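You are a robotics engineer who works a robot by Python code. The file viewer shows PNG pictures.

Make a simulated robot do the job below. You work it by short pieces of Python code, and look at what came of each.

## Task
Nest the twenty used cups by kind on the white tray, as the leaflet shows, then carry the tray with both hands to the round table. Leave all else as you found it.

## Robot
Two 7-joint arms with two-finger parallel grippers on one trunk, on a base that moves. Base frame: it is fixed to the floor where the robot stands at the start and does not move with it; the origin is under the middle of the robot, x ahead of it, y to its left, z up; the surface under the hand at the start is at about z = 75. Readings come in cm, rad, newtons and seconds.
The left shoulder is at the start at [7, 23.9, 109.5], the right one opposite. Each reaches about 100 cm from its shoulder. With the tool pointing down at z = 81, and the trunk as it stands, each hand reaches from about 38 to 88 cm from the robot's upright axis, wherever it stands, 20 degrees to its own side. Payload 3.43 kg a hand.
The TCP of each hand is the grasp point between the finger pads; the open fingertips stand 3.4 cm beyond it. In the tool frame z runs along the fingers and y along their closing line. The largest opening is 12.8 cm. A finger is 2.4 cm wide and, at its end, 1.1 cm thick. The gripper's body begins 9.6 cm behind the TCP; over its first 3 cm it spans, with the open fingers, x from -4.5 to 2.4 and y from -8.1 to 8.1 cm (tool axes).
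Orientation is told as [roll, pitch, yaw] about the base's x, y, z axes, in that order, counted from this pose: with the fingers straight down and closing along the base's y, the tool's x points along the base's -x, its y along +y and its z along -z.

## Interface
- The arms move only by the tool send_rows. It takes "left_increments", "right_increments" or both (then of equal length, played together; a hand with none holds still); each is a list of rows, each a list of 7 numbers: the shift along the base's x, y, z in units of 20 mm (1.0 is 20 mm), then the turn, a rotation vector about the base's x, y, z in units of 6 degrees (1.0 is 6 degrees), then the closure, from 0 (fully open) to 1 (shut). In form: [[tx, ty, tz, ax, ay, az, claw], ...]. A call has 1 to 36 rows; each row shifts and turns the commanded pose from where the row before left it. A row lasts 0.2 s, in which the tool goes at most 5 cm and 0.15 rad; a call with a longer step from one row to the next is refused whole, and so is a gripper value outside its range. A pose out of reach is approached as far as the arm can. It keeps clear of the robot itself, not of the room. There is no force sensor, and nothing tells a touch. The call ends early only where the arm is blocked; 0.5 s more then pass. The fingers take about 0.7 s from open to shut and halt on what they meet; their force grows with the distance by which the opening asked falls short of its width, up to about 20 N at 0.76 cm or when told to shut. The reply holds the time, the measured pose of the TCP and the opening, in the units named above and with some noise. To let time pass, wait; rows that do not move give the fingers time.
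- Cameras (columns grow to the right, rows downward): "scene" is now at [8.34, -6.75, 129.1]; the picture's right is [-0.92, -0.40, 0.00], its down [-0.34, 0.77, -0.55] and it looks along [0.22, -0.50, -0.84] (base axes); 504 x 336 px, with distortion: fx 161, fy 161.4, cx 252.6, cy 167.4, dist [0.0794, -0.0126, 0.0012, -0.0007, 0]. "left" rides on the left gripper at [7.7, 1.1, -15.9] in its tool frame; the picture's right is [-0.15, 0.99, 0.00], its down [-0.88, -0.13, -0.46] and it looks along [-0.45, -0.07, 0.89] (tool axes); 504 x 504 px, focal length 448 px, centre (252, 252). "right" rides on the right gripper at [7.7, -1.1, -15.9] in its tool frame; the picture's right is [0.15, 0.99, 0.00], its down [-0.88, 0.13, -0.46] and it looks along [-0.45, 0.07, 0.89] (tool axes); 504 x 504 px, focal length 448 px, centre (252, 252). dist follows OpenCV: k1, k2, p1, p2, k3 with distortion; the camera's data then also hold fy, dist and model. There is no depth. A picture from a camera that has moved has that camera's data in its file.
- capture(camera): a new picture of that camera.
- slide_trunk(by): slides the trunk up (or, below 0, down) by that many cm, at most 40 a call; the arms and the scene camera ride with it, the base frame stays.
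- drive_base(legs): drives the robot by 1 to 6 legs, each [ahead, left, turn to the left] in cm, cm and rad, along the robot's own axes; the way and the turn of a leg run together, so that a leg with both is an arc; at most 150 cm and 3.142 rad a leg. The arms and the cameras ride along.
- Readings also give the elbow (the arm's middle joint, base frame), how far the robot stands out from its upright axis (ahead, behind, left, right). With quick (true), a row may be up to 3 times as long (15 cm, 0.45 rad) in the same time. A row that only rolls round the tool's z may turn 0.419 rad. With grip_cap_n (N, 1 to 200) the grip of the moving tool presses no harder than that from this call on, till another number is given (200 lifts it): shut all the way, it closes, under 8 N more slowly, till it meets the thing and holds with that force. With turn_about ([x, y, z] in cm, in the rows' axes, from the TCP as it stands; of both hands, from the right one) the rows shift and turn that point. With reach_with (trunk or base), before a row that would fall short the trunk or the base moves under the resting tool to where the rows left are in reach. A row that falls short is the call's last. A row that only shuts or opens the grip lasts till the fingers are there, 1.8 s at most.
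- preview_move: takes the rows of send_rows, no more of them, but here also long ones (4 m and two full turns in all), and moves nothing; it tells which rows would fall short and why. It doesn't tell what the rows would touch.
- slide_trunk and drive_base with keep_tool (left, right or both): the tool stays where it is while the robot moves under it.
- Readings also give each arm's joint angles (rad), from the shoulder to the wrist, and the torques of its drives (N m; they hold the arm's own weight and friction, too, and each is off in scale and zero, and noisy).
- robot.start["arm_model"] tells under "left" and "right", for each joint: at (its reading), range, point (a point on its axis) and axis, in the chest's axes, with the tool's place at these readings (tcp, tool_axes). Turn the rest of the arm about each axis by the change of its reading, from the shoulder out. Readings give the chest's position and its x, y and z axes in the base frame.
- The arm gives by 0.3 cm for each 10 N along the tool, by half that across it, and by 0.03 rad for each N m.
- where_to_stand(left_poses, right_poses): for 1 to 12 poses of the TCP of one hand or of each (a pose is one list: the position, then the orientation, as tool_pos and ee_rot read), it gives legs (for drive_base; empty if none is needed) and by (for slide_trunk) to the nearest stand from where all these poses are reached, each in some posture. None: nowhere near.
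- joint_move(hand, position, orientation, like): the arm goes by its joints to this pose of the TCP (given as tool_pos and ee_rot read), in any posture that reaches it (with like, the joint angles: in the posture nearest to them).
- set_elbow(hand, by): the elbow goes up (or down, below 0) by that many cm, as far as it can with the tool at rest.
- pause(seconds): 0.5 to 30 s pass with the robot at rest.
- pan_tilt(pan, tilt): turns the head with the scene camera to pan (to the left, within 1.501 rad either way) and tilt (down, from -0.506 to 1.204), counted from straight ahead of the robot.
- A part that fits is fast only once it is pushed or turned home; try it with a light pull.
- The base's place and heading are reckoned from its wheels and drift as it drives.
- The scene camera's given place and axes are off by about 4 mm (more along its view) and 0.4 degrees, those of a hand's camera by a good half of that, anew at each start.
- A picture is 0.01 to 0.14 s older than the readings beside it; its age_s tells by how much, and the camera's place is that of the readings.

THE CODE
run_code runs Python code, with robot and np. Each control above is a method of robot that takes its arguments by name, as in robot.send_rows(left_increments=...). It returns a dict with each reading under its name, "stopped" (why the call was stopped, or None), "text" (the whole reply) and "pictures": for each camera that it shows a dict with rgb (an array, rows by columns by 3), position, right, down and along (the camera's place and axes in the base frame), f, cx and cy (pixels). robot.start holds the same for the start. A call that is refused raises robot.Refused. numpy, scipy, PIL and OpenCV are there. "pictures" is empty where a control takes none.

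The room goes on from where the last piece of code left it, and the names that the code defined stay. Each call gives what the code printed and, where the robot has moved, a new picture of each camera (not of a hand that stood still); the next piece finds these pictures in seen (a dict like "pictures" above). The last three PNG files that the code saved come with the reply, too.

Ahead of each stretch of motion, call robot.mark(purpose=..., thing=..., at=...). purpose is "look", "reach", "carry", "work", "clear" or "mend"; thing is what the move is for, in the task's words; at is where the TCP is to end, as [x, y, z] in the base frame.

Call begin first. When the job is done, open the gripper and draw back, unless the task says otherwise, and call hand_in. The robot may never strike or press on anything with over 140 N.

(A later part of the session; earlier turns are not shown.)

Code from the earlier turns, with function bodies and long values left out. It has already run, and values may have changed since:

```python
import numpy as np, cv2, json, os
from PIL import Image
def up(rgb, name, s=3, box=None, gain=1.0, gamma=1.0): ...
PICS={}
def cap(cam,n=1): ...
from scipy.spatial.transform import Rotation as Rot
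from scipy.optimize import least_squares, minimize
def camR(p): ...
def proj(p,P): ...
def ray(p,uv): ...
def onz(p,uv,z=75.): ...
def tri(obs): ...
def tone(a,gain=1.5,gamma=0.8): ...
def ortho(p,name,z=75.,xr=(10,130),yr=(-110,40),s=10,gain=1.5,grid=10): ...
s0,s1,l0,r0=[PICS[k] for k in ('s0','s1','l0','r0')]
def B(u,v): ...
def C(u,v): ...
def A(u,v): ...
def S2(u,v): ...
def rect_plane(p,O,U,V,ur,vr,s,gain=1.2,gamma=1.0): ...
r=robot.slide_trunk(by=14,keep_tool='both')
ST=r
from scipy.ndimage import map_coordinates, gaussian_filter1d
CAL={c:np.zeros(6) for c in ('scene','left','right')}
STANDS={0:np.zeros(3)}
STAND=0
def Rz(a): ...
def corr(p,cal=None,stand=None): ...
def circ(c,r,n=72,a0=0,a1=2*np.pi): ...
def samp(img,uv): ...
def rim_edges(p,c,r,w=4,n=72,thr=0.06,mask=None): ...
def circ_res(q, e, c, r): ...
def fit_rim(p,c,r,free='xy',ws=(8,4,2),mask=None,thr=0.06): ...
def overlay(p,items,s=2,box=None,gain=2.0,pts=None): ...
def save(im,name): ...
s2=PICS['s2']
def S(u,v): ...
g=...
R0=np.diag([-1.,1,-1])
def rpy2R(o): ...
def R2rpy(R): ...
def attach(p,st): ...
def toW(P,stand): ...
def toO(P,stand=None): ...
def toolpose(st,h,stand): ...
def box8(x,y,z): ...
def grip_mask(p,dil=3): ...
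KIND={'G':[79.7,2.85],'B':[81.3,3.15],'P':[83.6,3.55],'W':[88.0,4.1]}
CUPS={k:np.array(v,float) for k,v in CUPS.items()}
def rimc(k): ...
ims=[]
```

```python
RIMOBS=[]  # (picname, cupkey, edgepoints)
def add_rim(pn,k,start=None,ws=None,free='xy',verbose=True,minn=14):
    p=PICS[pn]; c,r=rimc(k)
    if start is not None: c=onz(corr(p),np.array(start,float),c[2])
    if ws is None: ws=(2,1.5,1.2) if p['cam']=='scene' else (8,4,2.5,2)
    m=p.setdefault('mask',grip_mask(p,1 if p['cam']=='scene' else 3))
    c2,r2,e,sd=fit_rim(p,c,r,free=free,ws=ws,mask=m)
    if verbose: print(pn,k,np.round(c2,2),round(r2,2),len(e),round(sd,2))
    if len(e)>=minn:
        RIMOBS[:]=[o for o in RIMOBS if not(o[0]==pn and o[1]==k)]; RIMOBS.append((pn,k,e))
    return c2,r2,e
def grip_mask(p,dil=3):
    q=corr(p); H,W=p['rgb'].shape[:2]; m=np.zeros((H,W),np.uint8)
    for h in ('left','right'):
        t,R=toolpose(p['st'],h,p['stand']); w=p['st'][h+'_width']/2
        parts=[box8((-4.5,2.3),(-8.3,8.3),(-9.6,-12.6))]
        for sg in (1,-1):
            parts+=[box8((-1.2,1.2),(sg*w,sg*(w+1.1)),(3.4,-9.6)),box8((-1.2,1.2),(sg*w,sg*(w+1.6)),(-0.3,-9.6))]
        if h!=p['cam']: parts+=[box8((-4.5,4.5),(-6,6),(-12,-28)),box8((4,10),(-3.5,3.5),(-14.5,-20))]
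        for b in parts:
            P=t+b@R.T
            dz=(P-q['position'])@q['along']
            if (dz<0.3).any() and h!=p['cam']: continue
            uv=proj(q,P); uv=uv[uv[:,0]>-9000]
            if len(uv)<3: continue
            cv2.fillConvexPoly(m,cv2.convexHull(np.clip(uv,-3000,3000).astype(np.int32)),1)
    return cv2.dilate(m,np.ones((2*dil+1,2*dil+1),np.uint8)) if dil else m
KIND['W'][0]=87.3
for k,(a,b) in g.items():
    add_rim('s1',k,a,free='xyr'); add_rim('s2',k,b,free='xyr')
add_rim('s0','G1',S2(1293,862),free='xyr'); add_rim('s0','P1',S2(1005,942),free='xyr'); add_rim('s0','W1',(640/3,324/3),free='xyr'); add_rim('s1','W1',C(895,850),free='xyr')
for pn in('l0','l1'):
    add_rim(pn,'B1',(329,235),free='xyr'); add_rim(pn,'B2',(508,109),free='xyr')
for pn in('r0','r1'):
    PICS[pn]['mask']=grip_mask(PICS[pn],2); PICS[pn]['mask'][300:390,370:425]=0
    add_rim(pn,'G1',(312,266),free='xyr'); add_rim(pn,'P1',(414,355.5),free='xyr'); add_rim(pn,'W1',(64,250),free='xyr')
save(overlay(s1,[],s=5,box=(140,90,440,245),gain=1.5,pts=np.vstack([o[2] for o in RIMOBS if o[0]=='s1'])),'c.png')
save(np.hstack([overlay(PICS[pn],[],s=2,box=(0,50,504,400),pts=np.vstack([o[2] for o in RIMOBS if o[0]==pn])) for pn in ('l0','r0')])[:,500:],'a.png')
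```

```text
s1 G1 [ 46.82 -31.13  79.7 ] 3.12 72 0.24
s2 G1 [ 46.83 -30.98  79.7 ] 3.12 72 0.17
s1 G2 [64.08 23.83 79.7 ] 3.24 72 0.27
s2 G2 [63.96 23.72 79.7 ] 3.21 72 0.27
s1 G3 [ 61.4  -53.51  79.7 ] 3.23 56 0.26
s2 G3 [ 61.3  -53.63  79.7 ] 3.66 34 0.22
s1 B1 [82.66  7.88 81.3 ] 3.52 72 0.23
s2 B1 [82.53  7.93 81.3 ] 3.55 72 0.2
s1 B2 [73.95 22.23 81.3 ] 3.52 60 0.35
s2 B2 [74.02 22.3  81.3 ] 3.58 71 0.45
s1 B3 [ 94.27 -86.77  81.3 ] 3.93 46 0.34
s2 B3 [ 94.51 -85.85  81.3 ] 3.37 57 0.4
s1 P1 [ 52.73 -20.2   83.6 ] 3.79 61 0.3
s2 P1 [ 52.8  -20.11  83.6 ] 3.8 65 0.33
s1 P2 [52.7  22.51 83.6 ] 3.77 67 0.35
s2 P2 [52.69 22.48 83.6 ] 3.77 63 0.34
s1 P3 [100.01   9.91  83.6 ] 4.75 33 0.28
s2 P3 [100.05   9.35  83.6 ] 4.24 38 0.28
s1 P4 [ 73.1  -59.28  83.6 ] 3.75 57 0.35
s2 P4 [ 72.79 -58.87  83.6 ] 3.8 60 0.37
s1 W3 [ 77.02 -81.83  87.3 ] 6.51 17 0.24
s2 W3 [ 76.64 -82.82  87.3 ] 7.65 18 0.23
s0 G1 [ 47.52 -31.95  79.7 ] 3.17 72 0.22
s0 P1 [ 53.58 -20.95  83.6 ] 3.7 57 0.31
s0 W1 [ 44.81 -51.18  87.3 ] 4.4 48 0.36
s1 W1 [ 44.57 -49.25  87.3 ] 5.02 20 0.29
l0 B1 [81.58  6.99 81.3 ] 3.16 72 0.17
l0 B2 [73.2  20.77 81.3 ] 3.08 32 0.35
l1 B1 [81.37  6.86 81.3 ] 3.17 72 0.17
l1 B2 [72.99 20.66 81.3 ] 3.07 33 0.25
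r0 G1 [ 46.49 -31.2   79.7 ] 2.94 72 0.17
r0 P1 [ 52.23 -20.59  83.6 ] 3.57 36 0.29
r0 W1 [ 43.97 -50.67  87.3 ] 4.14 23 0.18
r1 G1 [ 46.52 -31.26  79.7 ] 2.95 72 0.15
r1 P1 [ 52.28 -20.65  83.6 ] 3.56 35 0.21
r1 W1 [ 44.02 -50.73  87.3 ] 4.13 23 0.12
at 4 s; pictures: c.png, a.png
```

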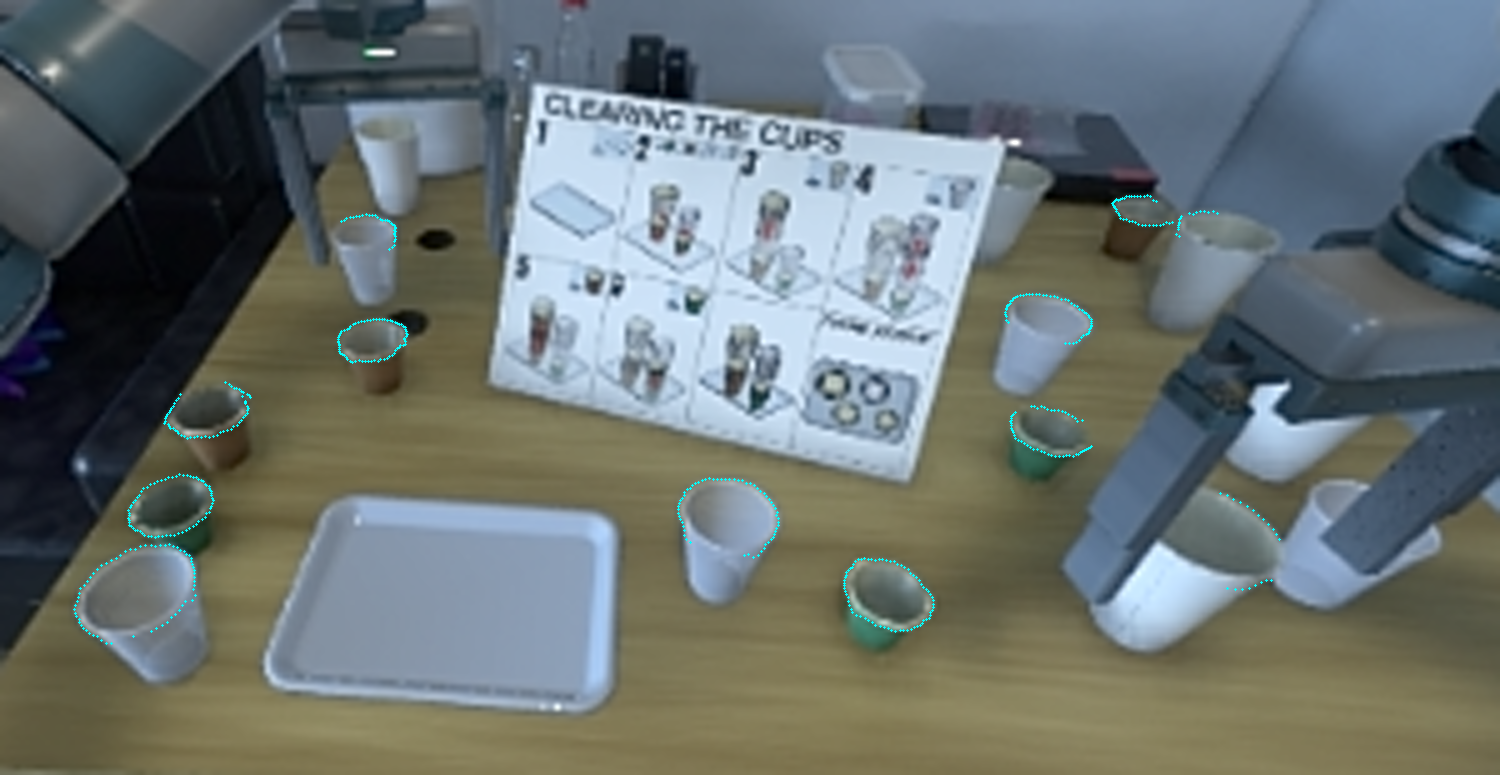

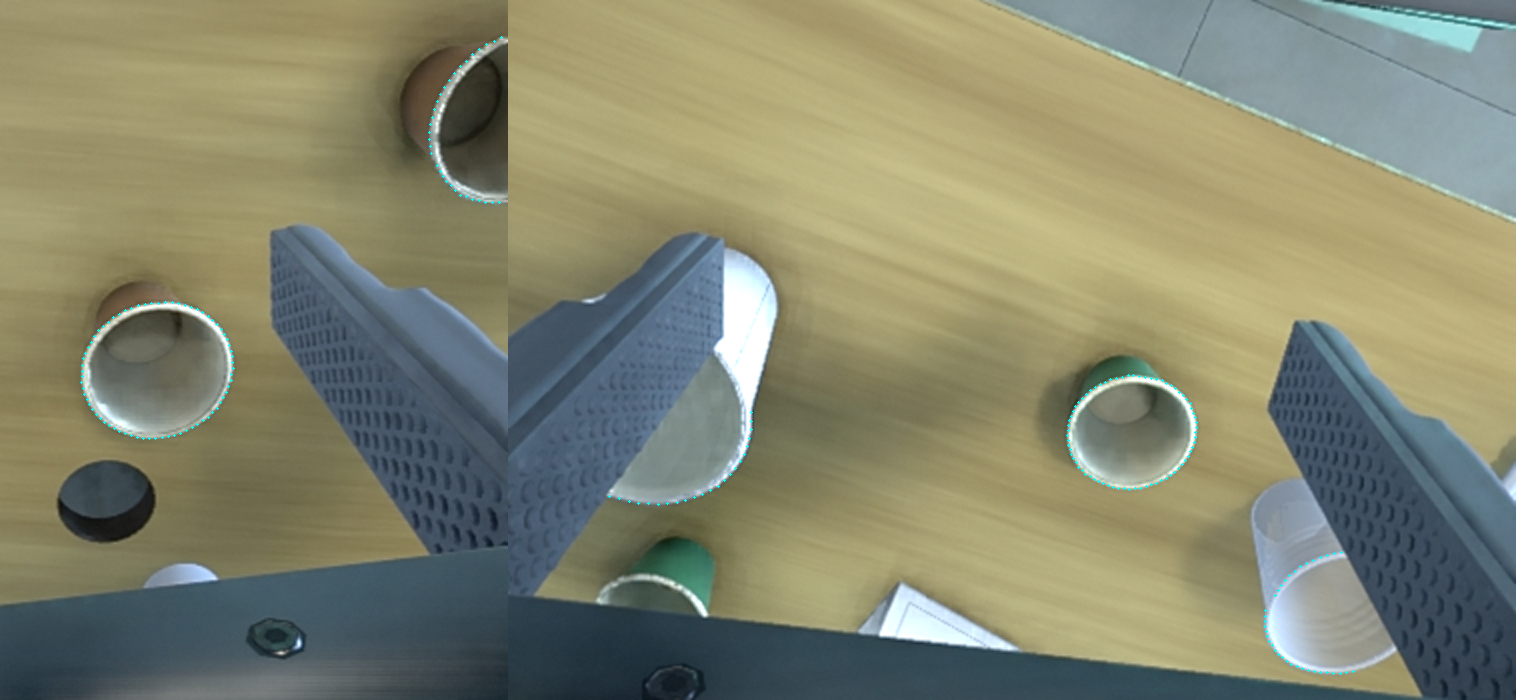

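```python
for pn in ('l0','l1','r0','r1'):
    p=PICS[pn]; t,R=toolpose(p['st'],p['cam'],0); print(pn,np.round((p['position']-t)@R,2),np.round(camR(p)@R,4).ravel())
RIMOBS[:]=[o for o in RIMOBS if not(o[0][0]=='s' and (o[1] in('W3','P3','B3') or (o[1]=='W1' and o[0]=='s1') or (o[1]=='G3' and o[0]=='s2')))]
PTS={'BL':[79.2,-3.6,76.],'BR':[61,-41.4,76.],'TR':[73.4,-47.9,102.5],'TL':[92.2,-10.5,102.8],'hole1':[92.8,5.1,75],'hole2':[111,1,75],'corner':[46.9,35.8,75]}
PTS={k:np.array(v,float) for k,v in PTS.items()}
ONTABLE={'hole1','hole2','corner'}
PTOBS=[('s1','BL',A(68,775),.5),('s2','BL',S(496,524),.5),('l0','BL',(202,207.5),.7),('s0','BL',S2(362,1102),.5),
('s1','BR',A(1080,1015),.5),('s2','BR',S(874,623),.5),('r0','BR',(195.5,341),.7),('s0','BR',S2(1226,720),.5),
('s1','TR',A(1308,198),.5),('s2','TR',S(952,333),.5),('s0','TR',S2(850,130),.5),('s1','TL',A(178,58),.5),('s2','TL',S(537,264),.5),
('s1','hole1',B(652,637),.4),('s2','hole1',S(419,461),.4),('l0','hole1',(303.3,300.5),.5),('s1','hole2',B(697,503),.4),('s2','hole2',S(446,373),.4),
('s1','corner',(385/3,731/3),.7),('s2','corner',S(26,902),.7)]
# marks on the hands: (pic, hand, kind, sx, sy, uv, sigma)
TOOLOBS=[('l0','left','tip',1,1,(771/2,331/2),1),('l0','left','tip',-1,1,(773/2,428/2),1),('l0','left','tip',1,-1,(210/2,412/2),1),('l0','left','tip',-1,-1,(238/2,500/2),1),
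('r0','right','tip',1,1,(787/2,421/2),1),('r0','right','tip',-1,1,(760/2,510/2),1),('r0','right','tip',1,-1,(216/2,339/2),1),('r0','right','tip',-1,-1,(214/2,438/2),1),
('l0','left','screw',1,-1,(94/2,813/2),1),('l0','left','screw',1,1,(777/2,738/2),1),('r0','right','screw',1,-1,(166/2,786/2),1),('r0','right','screw',1,1,(882/2,864/2),1)]
GEO={'zt':75.,'a':1.15,'sx':2.4,'sy':2.8,'sz':-10.3,'bs':0.5,'bh':0.4}
GEO0={'zt':(75,.5),'a':(1.15,.1),'sx':(2.4,.15),'sy':(2.8,2),'sz':(-10.3,1),'bs':(.5,.3),'bh':(.4,.2)}
CIRC={}  # extra free circles
def BA(verbose=True,pics=None,fixcal=False):
    rims=[o for o in RIMOBS if pics is None or o[0] in pics]; pto=[o for o in PTOBS if pics is None or o[0] in pics]; too=[o for o in TOOLOBS if pics is None or o[0] in pics]
    idx={};x0=[]
    def reg(k,v):
        if k not in idx: idx[k]=slice(len(x0),len(x0)+np.size(v)); x0.extend(np.ravel(v))
    for c in CAL: reg(('cal',c),CAL[c])
    for k in GEO: reg(('geo',k),GEO[k])
    for k in KIND: reg(('kind',k),KIND[k])
    pn=sorted({o[0] for o in rims+pto+too})
    for n in pn:
        reg(('pic',n),np.zeros(6))
        if PICS[n]['stand']: reg(('st',PICS[n]['stand']),STANDS[PICS[n]['stand']])
    for o in rims: reg(('cup',o[1]),CUPS[o[1]])
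    for o in pto: reg(('pt',o[1]),PTS[o[1]])
    x0=np.array(x0,float); blocks=[]
    def q_of(x,n,nu=True):
        p=PICS[n]; return corr(p,x[idx['cal',p['cam']]]+(x[idx['pic',n]] if nu else 0),x[idx['st',p['stand']]] if p['stand'] else np.zeros(3))
    def deps(n):
        p=PICS[n]; return [('cal',p['cam']),('pic',n)]+([('st',p['stand'])] if p['stand'] else [])
    for n,k,e in rims:
        sc=PICS[n]['cam']=='scene'; e=e[::2]; bk=('geo','bs' if sc else 'bh')
        def f(x,n=n,k=k,e=e,sc=sc,bk=bk):
            z,r=x[idx['kind',k[0]]]; q=q_of(x,n); c=np.r_[x[idx['cup',k]],z]
            sg=np.sign(circ_res(q,e[:1],c,r*0.5)[0])
            return (circ_res(q,e,c,r)*sg-x[idx[bk]][0])/(0.8 if sc else 0.6)
        blocks.append((f,deps(n)+[('kind',k[0]),('cup',k),bk],('rim',n,k)))
    for n,k,uv,sg in pto:
        blocks.append((lambda x,n=n,k=k,uv=uv,sg=sg:(proj(q_of(x,n),x[idx['pt',k]])-uv)/sg,deps(n)+[('pt',k)],('pt',n,k)))
    for k in ONTABLE:
        if ('pt',k) in idx: blocks.append((lambda x,k=k:(x[idx['pt',k]][2:]-x[idx['geo','zt']])/0.03,[('pt',k),('geo','zt')],('tab',k)))
    for n,h,kind,sx,sy,uv,sg in too:
        def f(x,n=n,h=h,kind=kind,sx=sx,sy=sy,uv=uv,sg=sg):
            G={k:x[idx['geo',k]][0] for k in GEO}; p=PICS[n]; w=p['st'][h+'_width']/2
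            L=np.array([sx*G['a'],sy*w,3.4] if kind=='tip' else [G['sx'],sy*G['sy'],G['sz']])
            if p['cam']==h:
                q=dict(p); q['position'],(q['right'],q['down'],q['along'])=MOUNT[h]
                return (proj(corr(q,x[idx['cal',h]],np.zeros(3)),L)-uv)/sg
            t,R=toolpose(p['st'],h,0); return (proj(corr(p,x[idx['cal',p['cam']]]+x[idx['pic',n]],np.zeros(3)),t+R@L)-uv)/sg
        blocks.append((f,deps(n)+[('geo',k) for k in('a','sx','sy','sz')],('tool',n,kind)))
    for c in CAL:
        sg=np.array([.006]*3+[.35,.35,.5]) if c=='scene' else np.array([.004]*3+[.2,.2,.3])
        blocks.append((lambda x,c=c,sg=sg:x[idx['cal',c]]/sg,[('cal',c)],('prior',c)))
    for k,(m,sg) in GEO0.items(): blocks.append((lambda x,k=k,m=m,sg=sg:(x[idx['geo',k]]-m)/sg,[('geo',k)],('prior',k)))
    for k in KIND: blocks.append((lambda x,k=k:(x[idx['kind',k]]-KIND[k])/2,[('kind',k)],('prior',k)))
    for n in pn: blocks.append((lambda x,n=n:x[idx['pic',n]]/np.array([.001]*3+[.06]*3),[('pic',n)],('prior',n)))
    x=x0.copy()
    for it in range(6):
        H=np.eye(len(x))*1e-6; b=np.zeros(len(x)); tot=0
        for f,dp,tag in blocks:
            r=f(x); ii=np.concatenate([np.arange(len(x))[idx[d]] for d in dp]); J=np.zeros((len(r),len(ii)))
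            for j,i in enumerate(ii):
                y=x.copy(); y[i]+=1e-5; J[:,j]=(f(y)-r)/1e-5
            w=np.ones(len(r)) if tag[0]in('prior','tab') else 1/np.sqrt(1+(r/(3 if it<2 else 1.5))**2)
            H[np.ix_(ii,ii)]+=J.T@(J*w[:,None]); b[ii]+=J.T@(r*w); tot+=(w*r*r).sum()
        dx=np.linalg.solve(H,b); x-=dx
        if np.abs(dx).max()<2e-3: break
    sd=np.sqrt(np.diag(np.linalg.inv(H)))
    for k,s in idx.items():
        if k[0]=='cal': CAL[k[1]]=x[s].copy()
        elif k[0]=='geo': GEO[k[1]]=x[s][0]
        elif k[0]=='kind': KIND[k[1]]=list(x[s])
        elif k[0]=='cup': CUPS[k[1]]=x[s].copy()
        elif k[0]=='pt': PTS[k[1]]=x[s].copy()
        elif k[0]=='st': STANDS[k[1]]=x[s].copy()
        if verbose and (k[0] in('cal','geo','kind','st') or verbose==2): print(k,np.round(x[s],4 if k[0] in('cal','pic','st') else 2),'+-',np.round(sd[s],3))
    if verbose:
        print('chi2',round(tot,1))
        for f,dp,tag in blocks:
            r=f(x); 
            if np.sqrt((r**2).mean())>1.3: print('  big',tag,np.round(np.sqrt((r**2).mean()),1))
MOUNT={}
for h,ns in(('left',('l0','l1')),('right',('r0','r1'))):
    a=[];b=[]
    for n in ns:
        p=PICS[n]; t,R=toolpose(p['st'],h,0); a.append((p['position']-t)@R); b.append(camR(p)@R)
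    MOUNT[h]=(np.mean(a,0),np.mean(b,0))
np.set_printoptions(suppress=True,linewidth=160)
BA(2)
```

```text
l0 [  7.47   1.27 -15.82] [-1.459e-01  9.893e-01  6.000e-04 -8.802e-01 -1.296e-01 -4.566e-01
 -4.516e-01 -6.720e-02  8.897e-01]
l1 [  7.57   0.99 -15.98] [-1.463e-01  9.892e-01  2.000e-04 -8.806e-01 -1.302e-01 -4.556e-01
 -4.507e-01 -6.690e-02  8.902e-01]
r0 [  7.58  -0.95 -15.86] [ 1.446e-01  9.895e-01 -1.000e-04 -8.804e-01  1.286e-01 -4.564e-01
 -4.516e-01  6.610e-02  8.898e-01]
r1 [  7.55  -0.94 -15.87] [ 1.448e-01  9.895e-01  8.000e-04 -8.809e-01  1.293e-01 -4.553e-01
 -4.506e-01  6.520e-02  8.903e-01]
('cal', 'scene') [-0.0083  0.0028 -0.0062  0.2575  0.2812  0.7311] +- [0.003 0.002 0.002 0.191 0.213 0.146]
('cal', 'left') [ 0.0018 -0.0001  0.0007  0.2541 -0.042  -0.0637] +- [0.003 0.002 0.002 0.044 0.053 0.054]
('cal', 'right') [-0.001  -0.0009 -0.0016 -0.0282 -0.3153  0.2381] +- [0.002 0.002 0.002 0.035 0.051 0.053]
('geo', 'zt') [75.02] +- [0.368]
('geo', 'a') [1.16] +- [0.017]
('geo', 'sx') [2.43] +- [0.108]
('geo', 'sy') [2.81] +- [0.059]
('geo', 'sz') [-10.48] +- [0.115]
('geo', 'bs') [0.54] +- [0.056]
('geo', 'bh') [0.52] +- [0.182]
('kind', 'G') [79.4   2.89] +- [0.206 0.023]
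('kind', 'B') [80.36  3.2 ] +- [0.188 0.024]
('kind', 'P') [82.99  3.53] +- [0.164 0.027]
('kind', 'W') [85.65  4.26] +- [0.373 0.072]
('pic', 'l0') [ 0.0006 -0.0005 -0.0001 -0.0466 -0.0522 -0.0359] +- [0.001 0.001 0.001 0.048 0.048 0.05 ]
('pic', 'l1') [-0.0007  0.0005  0.0003  0.056   0.0621  0.0276] +- [0.001 0.001 0.001 0.048 0.048 0.05 ]
('pic', 'r0') [-0.0001 -0.0002  0.0001 -0.02    0.004  -0.0022] +- [0.001 0.001 0.001 0.048 0.047 0.049]
('pic', 'r1') [ 0.      0.0003 -0.0001  0.023  -0.0112 -0.0063] +- [0.001 0.001 0.001 0.048 0.047 0.049]
('pic', 's0') [ 0.0001 -0.     -0.0001 -0.0024 -0.0031 -0.0034] +- [0.001 0.001 0.001 0.057 0.057 0.059]
('pic', 's1') [-0.0003  0.0001  0.0001  0.0154  0.0101  0.0125] +- [0.001 0.001 0.001 0.054 0.053 0.053]
('pic', 's2') [-0.     -0.     -0.0002 -0.0055  0.0013  0.0015] +- [0.001 0.001 0.001 0.055 0.054 0.054]
('cup', 'G1') [ 46.35 -31.32] +- [0.11  0.068]
('cup', 'G2') [62.91 22.84] +- [0.204 0.138]
('cup', 'G3') [ 60.8  -53.41] +- [0.206 0.19 ]
('cup', 'B1') [81.85  7.31] +- [0.132 0.071]
('cup', 'B2') [73.25 21.6 ] +- [0.104 0.122]
('cup', 'P1') [ 52.32 -20.55] +- [0.119 0.078]
('cup', 'P2') [51.99 21.7 ] +- [0.152 0.125]
('cup', 'P4') [ 72.3  -59.04] +- [0.218 0.221]
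('cup', 'W1') [ 44.65 -51.28] +- [0.228 0.176]
('pt', 'BL') [79.58 -3.93 75.07] +- [0.167 0.096 0.248]
('pt', 'BR') [ 59.97 -41.26  75.04] +- [0.299 0.13  0.377]
('pt', 'TR') [ 73.53 -48.22 101.2 ] +- [0.987 0.686 0.502]
('pt', 'TL') [ 92.13 -10.9  101.47] +- [2.182 0.324 0.996]
('pt', 'hole1') [91.67  4.72 75.02] +- [0.293 0.101 0.368]
('pt', 'hole2') [110.11   0.57  75.02] +- [0.652 0.232 0.369]
('pt', 'corner') [45.99 34.48 75.02] +- [0.275 0.301 0.369]
chi2 124.5
at 4 s; pictures: none, as the robot has not moved
```

```python
def rrect(cx,cy,th,L,W,rc,z,n=120):
    pts=[]
    for (sx,sy,a0) in((1,1,0),(-1,1,np.pi/2),(-1,-1,np.pi),(1,-1,1.5*np.pi)):
        for a in np.linspace(a0,a0+np.pi/2,6): pts.append([sx*(W/2-rc)+rc*np.cos(a),sy*(L/2-rc)+rc*np.sin(a)])
    pts=np.array(pts); out=[]
    for i in range(24):
        a,b=pts[i],pts[(i+1)%24]; m=(n-20)//4 if i%6==5 else 1
        for t in np.arange(m)/m: out.append(a+(b-a)*t)
    out=np.array(out); P=np.c_[out,np.zeros(len(out))]@Rz(th).T+[cx,cy,z]; return P
def curve_edges(p,P,w=3,thr=0.08,mask=None):
    q=corr(p); uv=proj(q,P); n=len(P)
    t=np.roll(uv,-1,0)-np.roll(uv,1,0); nn=np.stack([t[:,1],-t[:,0]],-1); nn/=np.linalg.norm(nn,axis=1,keepdims=True)+1e-9
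    nn*=np.sign(((uv-proj(q,P.mean(0)))*nn).sum(1))[:,None]
    img=np.log(p['rgb'][...,2].astype(float)+30)
    ss=np.arange(-w-2,w+2.01,0.1); pts=uv[:,None]+ss[None,:,None]*nn[:,None]
    g=-gaussian_filter1d(samp(img,pts),6,axis=1,order=1)*10; g[:,np.abs(ss)>w]=-1
    i=g.argmax(1); s=ss[i]; gm=g[np.arange(n),i]; e=uv+s[:,None]*nn; H,W=img.shape
    ok=(gm>thr)&(np.abs(s)<w-0.1)&(e[:,0]>2)&(e[:,0]<W-2)&(e[:,1]>2)&(e[:,1]<H-2)
    if mask is not None: ok&=samp(mask.astype(float),e)<0.01
    return np.where(ok)[0],e[ok],nn[ok]
TRAY=np.array([54.3,0.6,np.radians(-12.6),25.5,18,2.2,76.5])
def fit_tray(pns,T,free=range(7),ws=(3,2,1.5),verbose=True):
    T=T.copy(); free=list(free)
    for w in ws:
        obs=[(corr(PICS[n]),*curve_edges(PICS[n],rrect(*T),w*(1 if PICS[n]['cam']=='scene' else 4),mask=grip_mask(PICS[n],2))) for n in pns]
        def f(x):
            t=T.copy(); t[free]=x; P=rrect(*t)
            return np.concatenate([((proj(q,P[i])-e)*nn).sum(1)+(0.2) for q,i,e,nn in obs])
        s=least_squares(f,T[free],loss='cauchy',f_scale=0.5); T[free]=s.x
    if verbose: print(np.round(T,2),'deg',round(np.degrees(T[2]),2),[len(o[1]) for o in obs],round(np.median(np.abs(s.fun)),2))
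    return T
TRAY=fit_tray(['s0','s1','s2','l0','l1'],TRAY)
def trayP(u,v,z=0,T=None):   # u to the right, v away from the robot
    T=TRAY if T is None else T; return np.array([T[0],T[1],z])+Rz(T[2])@np.array([v,-u,0.])
sc=TRAY[3]/495
SLOT={k:trayP((u-332.5)*sc,(387-v)*sc)[:2] for k,(u,v) in {'W':(198,328),'P':(393,322),'B':(289,468),'G':(478,462)}.items()}
print(SLOT, 350*sc)
save(overlay(s0,[rrect(*TRAY),rrect(*TRAY[:3],TRAY[3]-3.6,TRAY[4]-3.6,1,75.3)]+[circ(np.r_[SLOT[k],75.3],KIND[k][1]*0.68) for k in SLOT],s=9,box=(20,178,165,305),gain=1.8),'a.png')
up(s1['rgb'],'b.png',16,box=(188,184,270,238),gain=1.6)
```

```text
[53.51  0.82 -0.24 25.64 18.16  2.81 76.04] deg -13.59 [120, 120, 120, 12, 13] 0.1
{'W': array([58.12223507,  6.87544092]), 'P': array([56.05053433, -3.0163949 ]), 'B': array([49.96506208,  3.9976157 ]), 'G': array([47.96640187, -5.59210333])} 18.131203763781258
at 4 s; pictures: a.png, b.png
```

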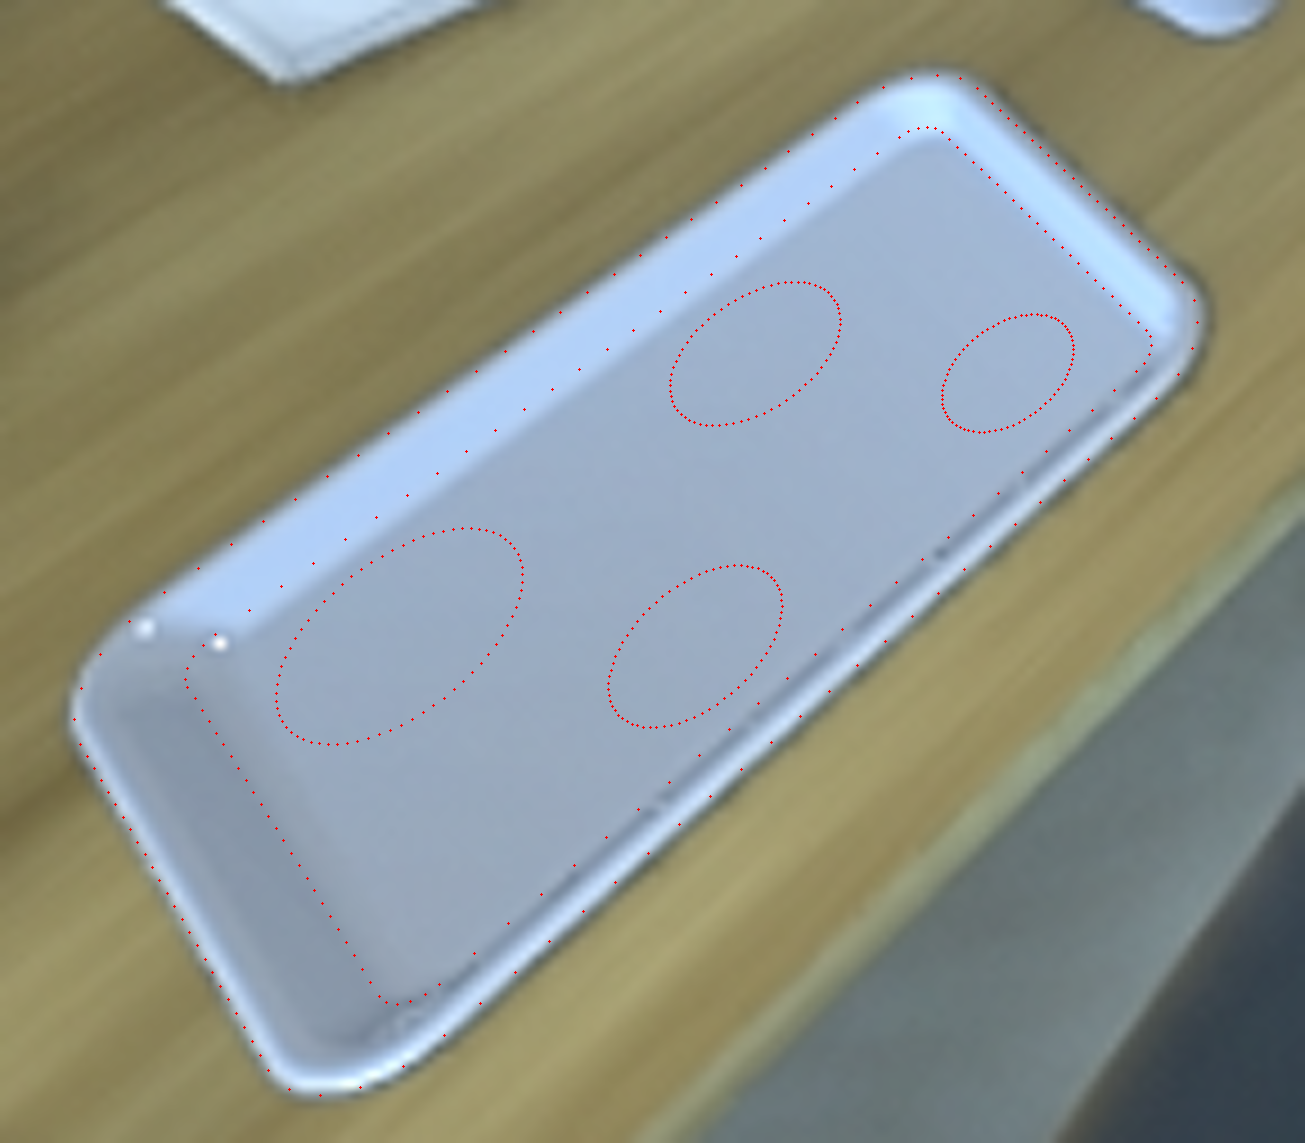

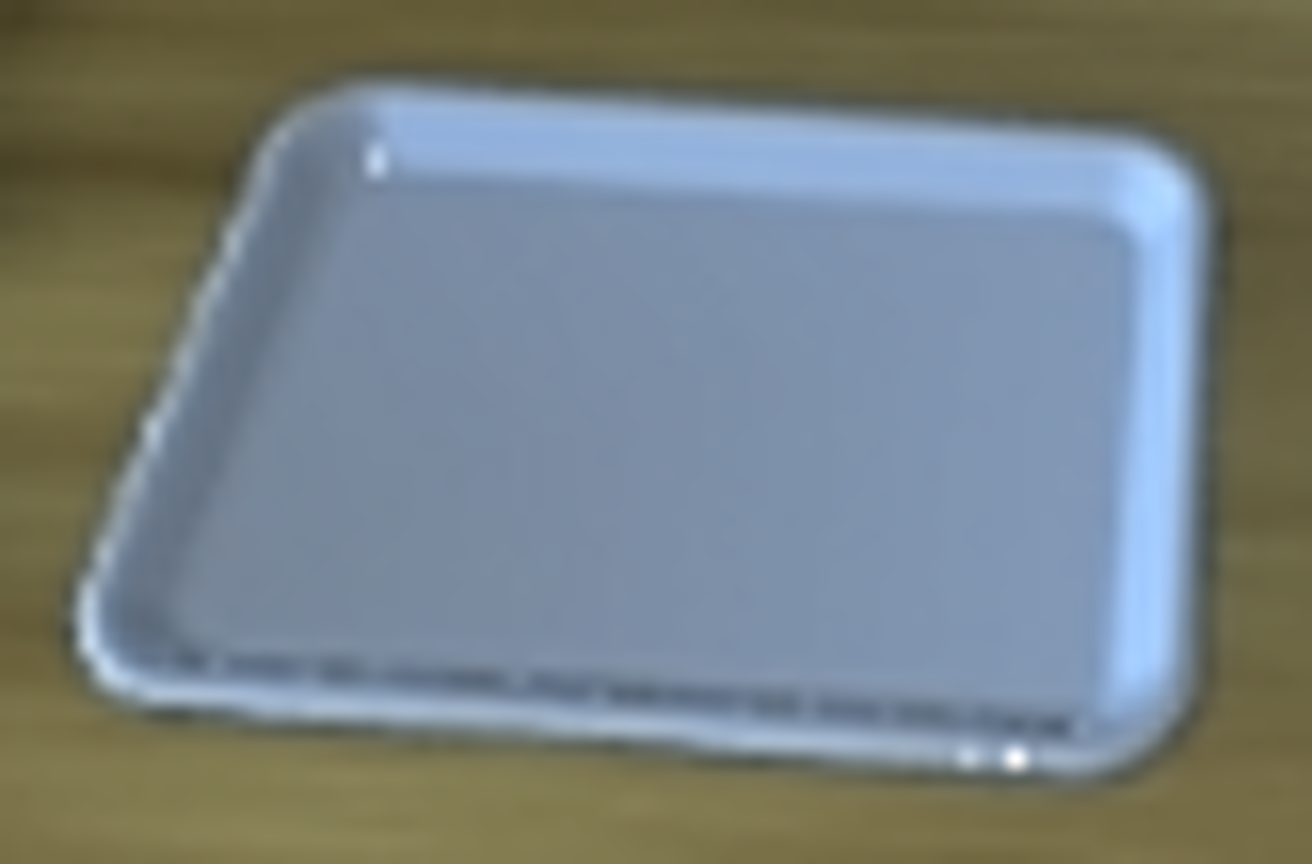

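```python
from scipy.spatial.transform import Slerp
CLAW={'left':0.,'right':0.}
def w2c(w): return float(np.clip(1-w/12.8,0,1))
def ori(yaw,tilt=0.):
    # yaw in degrees about z; tilt leans the fingers forward (away from the wrist camera's side)
    return Rz(np.radians(yaw))@Rot.from_rotvec([0,-np.radians(tilt),0]).as_matrix()@R0
def cur(h): return toolpose(ST,h,STAND)
def plan(h,wps,start=None,acc=1.1,vmax=4.4,wmax=0.135,claw0=None):
    p0,Rs=cur(h) if start is None else start[:2]
    c0=(CLAW[h] if start is None or len(start)<3 else start[2]) if claw0 is None else claw0
    P=[np.array(p0,float)];Rl=[Rs];Cl=[c0];V=[];rad=[0]
    for w in wps:
        P.append(np.array(w['p'],float)); Rl.append(w.get('R')); Cl.append(w.get('c')); V.append(w.get('v',vmax)); rad.append(w.get('r',4.))
    L=np.array([max(np.linalg.norm(P[i+1]-P[i]),1e-3) for i in range(len(wps))]); Sx=np.r_[0,np.cumsum(L)]
    if Rl[-1] is None: Rl[-1]=[x for x in Rl if x is not None][-1]
    if Cl[-1] is None: Cl[-1]=[x for x in Cl if x is not None][-1]
    s=np.linspace(0,Sx[-1],1200); X=np.stack([np.interp(s,Sx,np.array(P)[:,k]) for k in range(3)],-1)
    for i in range(1,len(P)-1):
        r1=min(rad[i],L[i-1]*(1 if i==1 else .5)); r2=min(rad[i],L[i]*(1 if i==len(P)-2 else .5)); r=min(r1,r2)
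        if r<=0: continue
        a=P[i]-(P[i]-P[i-1])/L[i-1]*r; b=P[i]+(P[i+1]-P[i])/L[i]*r
        m=np.abs(s-Sx[i])<r; t=((s[m]-Sx[i]+r)/(2*r))[:,None]; X[m]=(1-t)**2*a+2*t*(1-t)*P[i]+t*t*b
    ks=[i for i in range(len(P)) if Rl[i] is not None]; u=np.interp(s,Sx[ks],np.arange(len(ks)))
    fr=u-np.floor(u); u=np.minimum(np.floor(u)+0.5*fr+0.5*fr*fr*(3-2*fr),len(ks)-1)
    RR=Slerp(np.arange(len(ks)),Rot.from_matrix([Rl[i] for i in ks]))(u)
    kc=[i for i in range(len(P)) if Cl[i] is not None]; CC=np.interp(s,Sx[kc],[Cl[i] for i in kc])
    dl=np.linalg.norm(np.diff(X,axis=0),axis=1); da=(RR[1:]*RR[:-1].inv()).magnitude()
    vs=np.array(V)[np.clip(np.searchsorted(Sx,s[1:])-1,0,len(V)-1)]
    de=np.maximum(np.maximum(dl,da*vmax/wmax),1e-7); v=np.minimum(vmax,vs*de/np.maximum(dl,1e-9))
    T=np.diff(X,axis=0)/np.maximum(dl,1e-9)[:,None]; kap=np.linalg.norm(np.diff(T,axis=0),axis=1)/np.maximum(dl[1:],1e-6)
    v[1:]=np.minimum(v[1:],np.maximum(np.sqrt(1.6*acc/np.maximum(kap,1e-6)),0.5))
    v=np.r_[0,v]; v[-1]=0
    for i in range(1,len(v)): v[i]=min(v[i],np.sqrt(v[i-1]**2+2*acc*de[i-1]))
    for i in range(len(v)-2,-1,-1): v[i]=min(v[i],np.sqrt(v[i+1]**2+2*acc*de[i]))
    t=np.r_[0,np.cumsum(2*de/(v[1:]+v[:-1]))]; n=max(1,int(np.ceil(t[-1]))); out=[]
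    for k in range(1,n+1):
        j=np.interp(k/n*t[-1],t,np.arange(len(t))); i=int(round(j))
        out.append((np.array([np.interp(j,np.arange(len(t)),X[:,a]) for a in range(3)]),RR[i].as_matrix(),float(CC[i])))
    return out
def hold(last,n,c=None): return [(last[0],last[1],last[2] if c is None else c)]*n
def here(h): return (*cur(h),CLAW[h])
def torows(h,sam):
    p,R=cur(h); W=Rz(STANDS[STAND][2]); rows=[]
    for q,Q,c in sam:
        rows.append([float(x) for x in np.r_[(q-p)@W/2,Rot.from_matrix(Q@R.T).as_rotvec()@W/np.radians(6),c]]); p,R=q,Q
    return rows
def pad(S):
    n=max(len(v) for v in S.values()); return {h:v+hold(v[-1],n-len(v)) for h,v in S.items()}
def preview(**S):
    S=pad(S); kw={}
    for h,v in S.items():
        if len(v)>36: v=[v[i] for i in np.unique(np.round(np.linspace(0,len(v)-1,36)).astype(int))]
        kw[h+'_increments']=torows(h,v)
    r=robot.preview_move(**kw); print('preview',len(next(iter(S.values()))),'rows:',r['text'][:600]); return r
LOG=[]
def run(cap_n=None,**S):
    global ST
    S=pad(S); rows={h:torows(h,v) for h,v in S.items()}; n=len(next(iter(S.values())))
    k=int(np.ceil(n/36)); cuts=np.round(np.linspace(0,n,k+1)).astype(int)
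    for a,b in zip(cuts[:-1],cuts[1:]):
        kw={h+'_increments':v[a:b] for h,v in rows.items()}
        if cap_n: kw['grip_cap_n']=cap_n
        r=robot.send_rows(**kw); ST=r; LOG.append(r['text'])
        for h in S: CLAW[h]=S[h][b-1][2]
        if r['stopped']: print('STOPPED',r['stopped'],r['text']); raise RuntimeError('stopped')
    bad=False
    for h,v in S.items():
        p,R=cur(h); e=p-v[-1][0]; ea=Rot.from_matrix(R@v[-1][1].T).as_rotvec()
        print(h,'t',r['time_s'],'pos',np.round(p,2),'err',np.round(e,2),np.round(ea,3),'w',r[h+'_width'],'q',np.round(r[h+'_joint angles'],2),'elb',np.round(r[h+'_elbow']))
        if np.linalg.norm(e)>0.8 or np.linalg.norm(ea)>0.05: bad=True
    extra=[l for l in r['text'].split('\n') if l.split(':')[0] not in r]
    if extra: print(extra)
    if bad: raise RuntimeError('off target')
    return r
NP={'scene':10,'left':10,'right':10}
def shot(cam,n=3):
    p=cap(cam,n); NP[cam]+=1; nm=cam[0]+str(NP[cam]); p.update(cam=cam,stand=STAND,name=nm); attach(p,ST); PICS[nm]=p; return nm
def mark(purpose,thing,at): robot.mark(purpose=purpose,thing=thing,at=[float(round(x,1)) for x in toO(at)])
TY=np.degrees(TRAY[2])
def over(k,gap): return np.r_[CUPS[k],KIND[k[0]][0]+3.4+gap]
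L=plan('left',[dict(p=over('B2',4.5)+[0,0,5],r=5),dict(p=over('B2',4.5),R=ori(TY),c=w2c(9.2))])
Rr=plan('right',[dict(p=over('G1',4.5)+[0,0,5],r=5),dict(p=over('G1',4.5),R=ori(TY),c=w2c(8.6))])
preview(left=L,right=Rr)
print(np.round(torows('left',L),2))
```

```text
preview 10 rows: every row is in reach
[[ 0.01  0.24 -0.08 -0.   -0.   -0.02  0.01]
 [ 0.04  0.73 -0.23 -0.   -0.   -0.09  0.02]
 [ 0.07  1.22 -0.38 -0.   -0.   -0.19  0.05]
 [ 0.1   1.71 -0.54 -0.   -0.   -0.34  0.09]
 [ 0.12  2.02 -0.63 -0.   -0.01 -0.45  0.14]
 [ 0.11  1.96 -0.63 -0.   -0.01 -0.45  0.18]
 [ 0.08  1.32 -0.95 -0.   -0.   -0.37  0.22]
 [ 0.03  0.56 -1.14 -0.   -0.   -0.24  0.26]
 [ 0.01  0.11 -0.76 -0.   -0.   -0.1   0.28]
 [ 0.    0.01 -0.26 -0.   -0.   -0.02  0.28]]
at 4 s; pictures: scene
```

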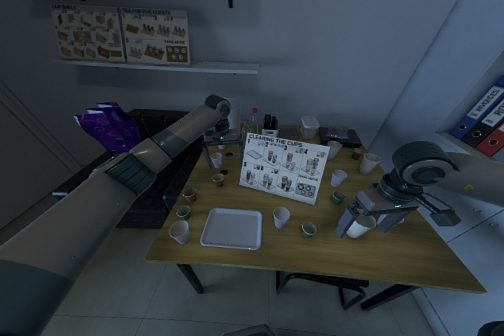

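```python
mark('reach','the first brown cup and the first green cup',over('B2',4.5))
run(left=L,right=Rr)
a,b,c=shot('left'),shot('right'),shot('scene',6)
for pn in (a,b):
    p=PICS[pn]; t,R=toolpose(p['st'],p['cam'],0); print(pn,np.round((p['position']-t)@R,2),np.round(camR(p)@R,4).ravel())
print(CUPS['B2'],CUPS['G1'],KIND)
add_rim(a,'B2',free='xyz'); add_rim(b,'G1',free='xyz')
save(np.hstack([overlay(PICS[n],[circ(*rimc(k)) for k in CUPS],s=2,box=(60,0,440,380)) for n in (a,b)]),'a.png')
```

```text
left t 8.1 pos [73.31 21.71 88.41] err [0.06 0.11 0.15] [-0.005  0.003  0.001] w 9.19 q [ 1.22  0.46 -1.2   1.21  1.21 -1.64  0.44] elb [ 45.  40. 111.]
right t 8.1 pos [ 46.32 -31.11  87.63] err [-0.03  0.21  0.33] [-0.     0.002 -0.004] w 8.6 q [ 0.83  1.01 -1.    2.2  -1.93  1.71 -1.85] elb [ 27. -59. 108.]
l11 [  7.54   0.98 -15.99] [-0.1462  0.9893 -0.0005 -0.8808 -0.1304 -0.4551 -0.4503 -0.0661  0.8904]
r11 [  7.7   -1.16 -15.98] [ 0.1499  0.9887 -0.0005 -0.8795  0.1331 -0.4568 -0.4516  0.0689  0.8896]
[73.25434044 21.60135524] [ 46.34529909 -31.32450447] {'G': [np.float64(79.39732279978047), np.float64(2.8898935205136627)], 'B': [np.float64(80.36275167480241), np.float64(3.1983961913075243)], 'P': [np.float64(82.98830635009897), np.float64(3.5280831044776515)], 'W': [np.float64(85.65410711922313), np.float64(4.263727059190647)]}
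l11 B2 [73.22 21.28 80.76] 3.2 72 0.18
r11 G1 [ 46.21 -31.35  79.76] 2.89 72 0.18
at 8 s; pictures: scene, right, left, a.png
```

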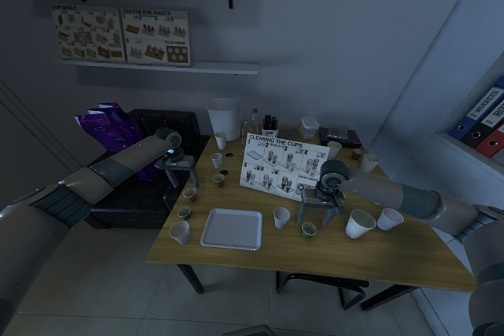

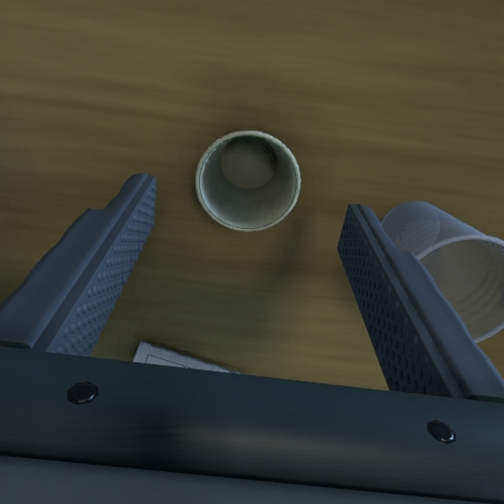

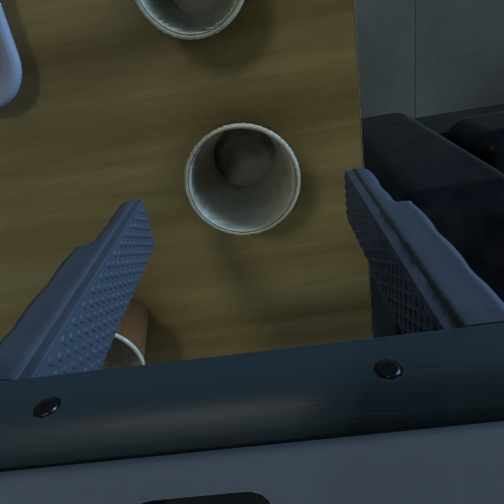

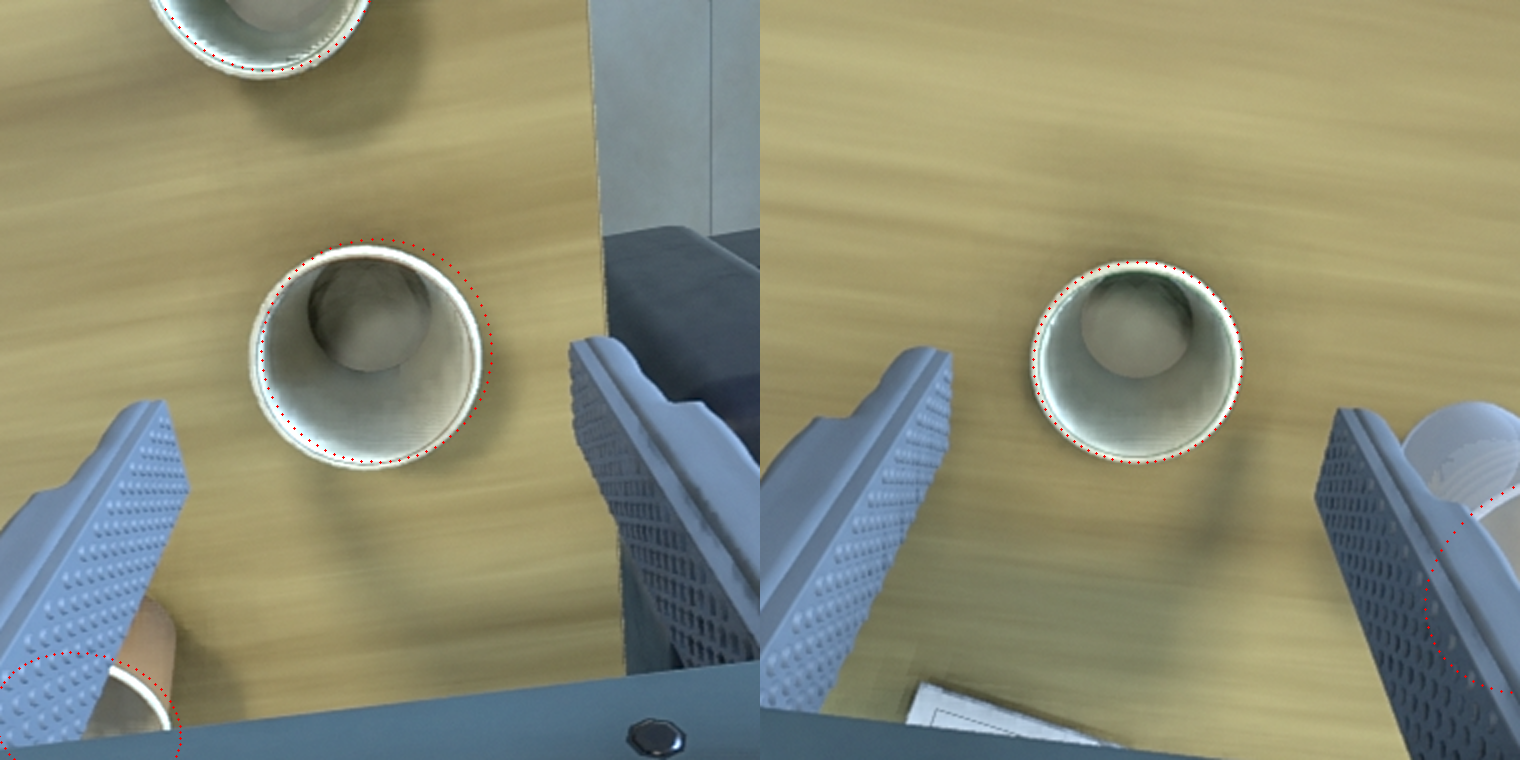

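```python
add_rim('l11','G2',start=(190,-15)); add_rim('l11','B1',start=(108,363)); add_rim('r11','P1')
PICS['s11']['mask']=grip_mask(PICS['s11'],0)
for k in ('G1','G2','B1','P1','P2','W1'): add_rim('s11',k,free='xyr')
add_rim('s11','P5',start=(391,215),free='xyr')
BA(2)
up(PICS['s11']['rgb'],'a.png',5,box=(140,80,440,280),gain=1.5,gamma=0.8)
```

```text
l11 G2 [63.06 22.65 79.4 ] 2.89 26 0.38
l11 B1 [81.86  7.61 80.36] 3.2 3 9.0
r11 P1 [ 52.28 -20.5   82.99] 3.53 12 0.42
s11 G1 [ 46.35 -31.34  79.4 ] 3.1 70 0.25
s11 G2 [62.9  22.75 79.4 ] 3.14 71 0.22
s11 B1 [81.85  7.25 80.36] 3.51 72 0.14
s11 P1 [ 52.42 -20.61  82.99] 3.76 64 0.35
s11 P2 [52.08 21.78 82.99] 3.74 63 0.35
s11 W1 [ 44.87 -51.21  85.65] 4.59 43 0.3
s11 P5 [ 46.1  -66.78  82.99] 3.68 57 0.32
('cal', 'scene') [-0.0072  0.004  -0.0044  0.2453  0.2603  0.6616] +- [0.002 0.002 0.001 0.168 0.179 0.108]
('cal', 'left') [ 0.0013 -0.0014  0.0009  0.2761 -0.0589 -0.0652] +- [0.002 0.002 0.002 0.041 0.048 0.054]
('cal', 'right') [-0.0023 -0.0005 -0.0014 -0.0367 -0.3411  0.2376] +- [0.002 0.002 0.002 0.032 0.046 0.053]
('geo', 'zt') [75.24] +- [0.355]
('geo', 'a') [1.16] +- [0.017]
('geo', 'sx') [2.4] +- [0.102]
('geo', 'sy') [2.83] +- [0.056]
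('geo', 'sz') [-10.43] +- [0.108]
('geo', 'bs') [0.55] +- [0.044]
('geo', 'bh') [0.46] +- [0.144]
('kind', 'G') [79.55  2.89] +- [0.092 0.015]
('kind', 'B') [80.72  3.17] +- [0.095 0.016]
('kind', 'P') [83.11  3.53] +- [0.103 0.022]
('kind', 'W') [85.78  4.27] +- [0.254 0.06 ]
('pic', 'l0') [ 0.0005 -0.0008 -0.0002 -0.0766 -0.0497 -0.0401] +- [0.001 0.001 0.001 0.045 0.045 0.048]
('pic', 'l1') [-0.0007  0.0002  0.0002  0.027   0.0653  0.0271] +- [0.001 0.001 0.001 0.045 0.045 0.048]
('pic', 'l11') [ 0.0003  0.0003  0.0001  0.0384 -0.055   0.0064] +- [0.001 0.001 0.001 0.051 0.047 0.05 ]
('pic', 'r0') [-0.0001 -0.0003  0.0001 -0.0237  0.0074 -0.0128] +- [0.001 0.001 0.001 0.045 0.044 0.048]
('pic', 'r1') [ 0.      0.0002 -0.0001  0.0194 -0.0078 -0.017 ] +- [0.001 0.001 0.001 0.045 0.044 0.048]
('pic', 'r11') [-0.0001  0.0001  0.      0.0107  0.0093  0.0166] +- [0.001 0.001 0.001 0.043 0.043 0.052]
('pic', 's0') [-0.0002 -0.0004 -0.0004 -0.0185  0.0147 -0.0082] +- [0.001 0.001 0.001 0.056 0.054 0.058]
('pic', 's1') [-0.0001  0.0003  0.0002  0.0214 -0.0015  0.019 ] +- [0.001 0.001 0.001 0.052 0.051 0.052]
('pic', 's11') [ 0.      0.      0.0002  0.0028 -0.0034 -0.0072] +- [0.001 0.001 0.001 0.053 0.052 0.054]
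('pic', 's2') [ 0.      0.0002 -0.0001  0.0014 -0.0021  0.0058] +- [0.001 0.001 0.001 0.053 0.052 0.053]
('cup', 'G1') [ 46.31 -31.35] +- [0.059 0.051]
('cup', 'G2') [63.   22.74] +- [0.06  0.059]
('cup', 'G3') [ 60.7  -53.46] +- [0.168 0.174]
('cup', 'B1') [81.68  7.19] +- [0.079 0.052]
('cup', 'B2') [73.17 21.34] +- [0.063 0.055]
('cup', 'P1') [ 52.28 -20.59] +- [0.08  0.057]
('cup', 'P2') [52.08 21.65] +- [0.094 0.084]
('cup', 'P4') [ 72.21 -59.14] +- [0.192 0.2  ]
('cup', 'W1') [ 44.6  -51.25] +- [0.155 0.128]
('cup', 'P5') [ 45.86 -66.6 ] +- [0.144 0.207]
('pt', 'BL') [79.53 -4.   75.21] +- [0.157 0.088 0.234]
('pt', 'BR') [ 59.84 -41.25  75.28] +- [0.252 0.111 0.307]
('pt', 'TR') [ 73.33 -48.23 101.39] +- [0.963 0.674 0.476]
('pt', 'TL') [ 92.03 -11.04 101.67] +- [2.175 0.321 0.985]
('pt', 'hole1') [91.53  4.62 75.24] +- [0.275 0.086 0.355]
('pt', 'hole2') [110.11   0.39  75.24] +- [0.652 0.216 0.356]
('pt', 'corner') [46.06 34.38 75.24] +- [0.268 0.291 0.356]
chi2 159.7
at 8 s; pictures: a.png
```

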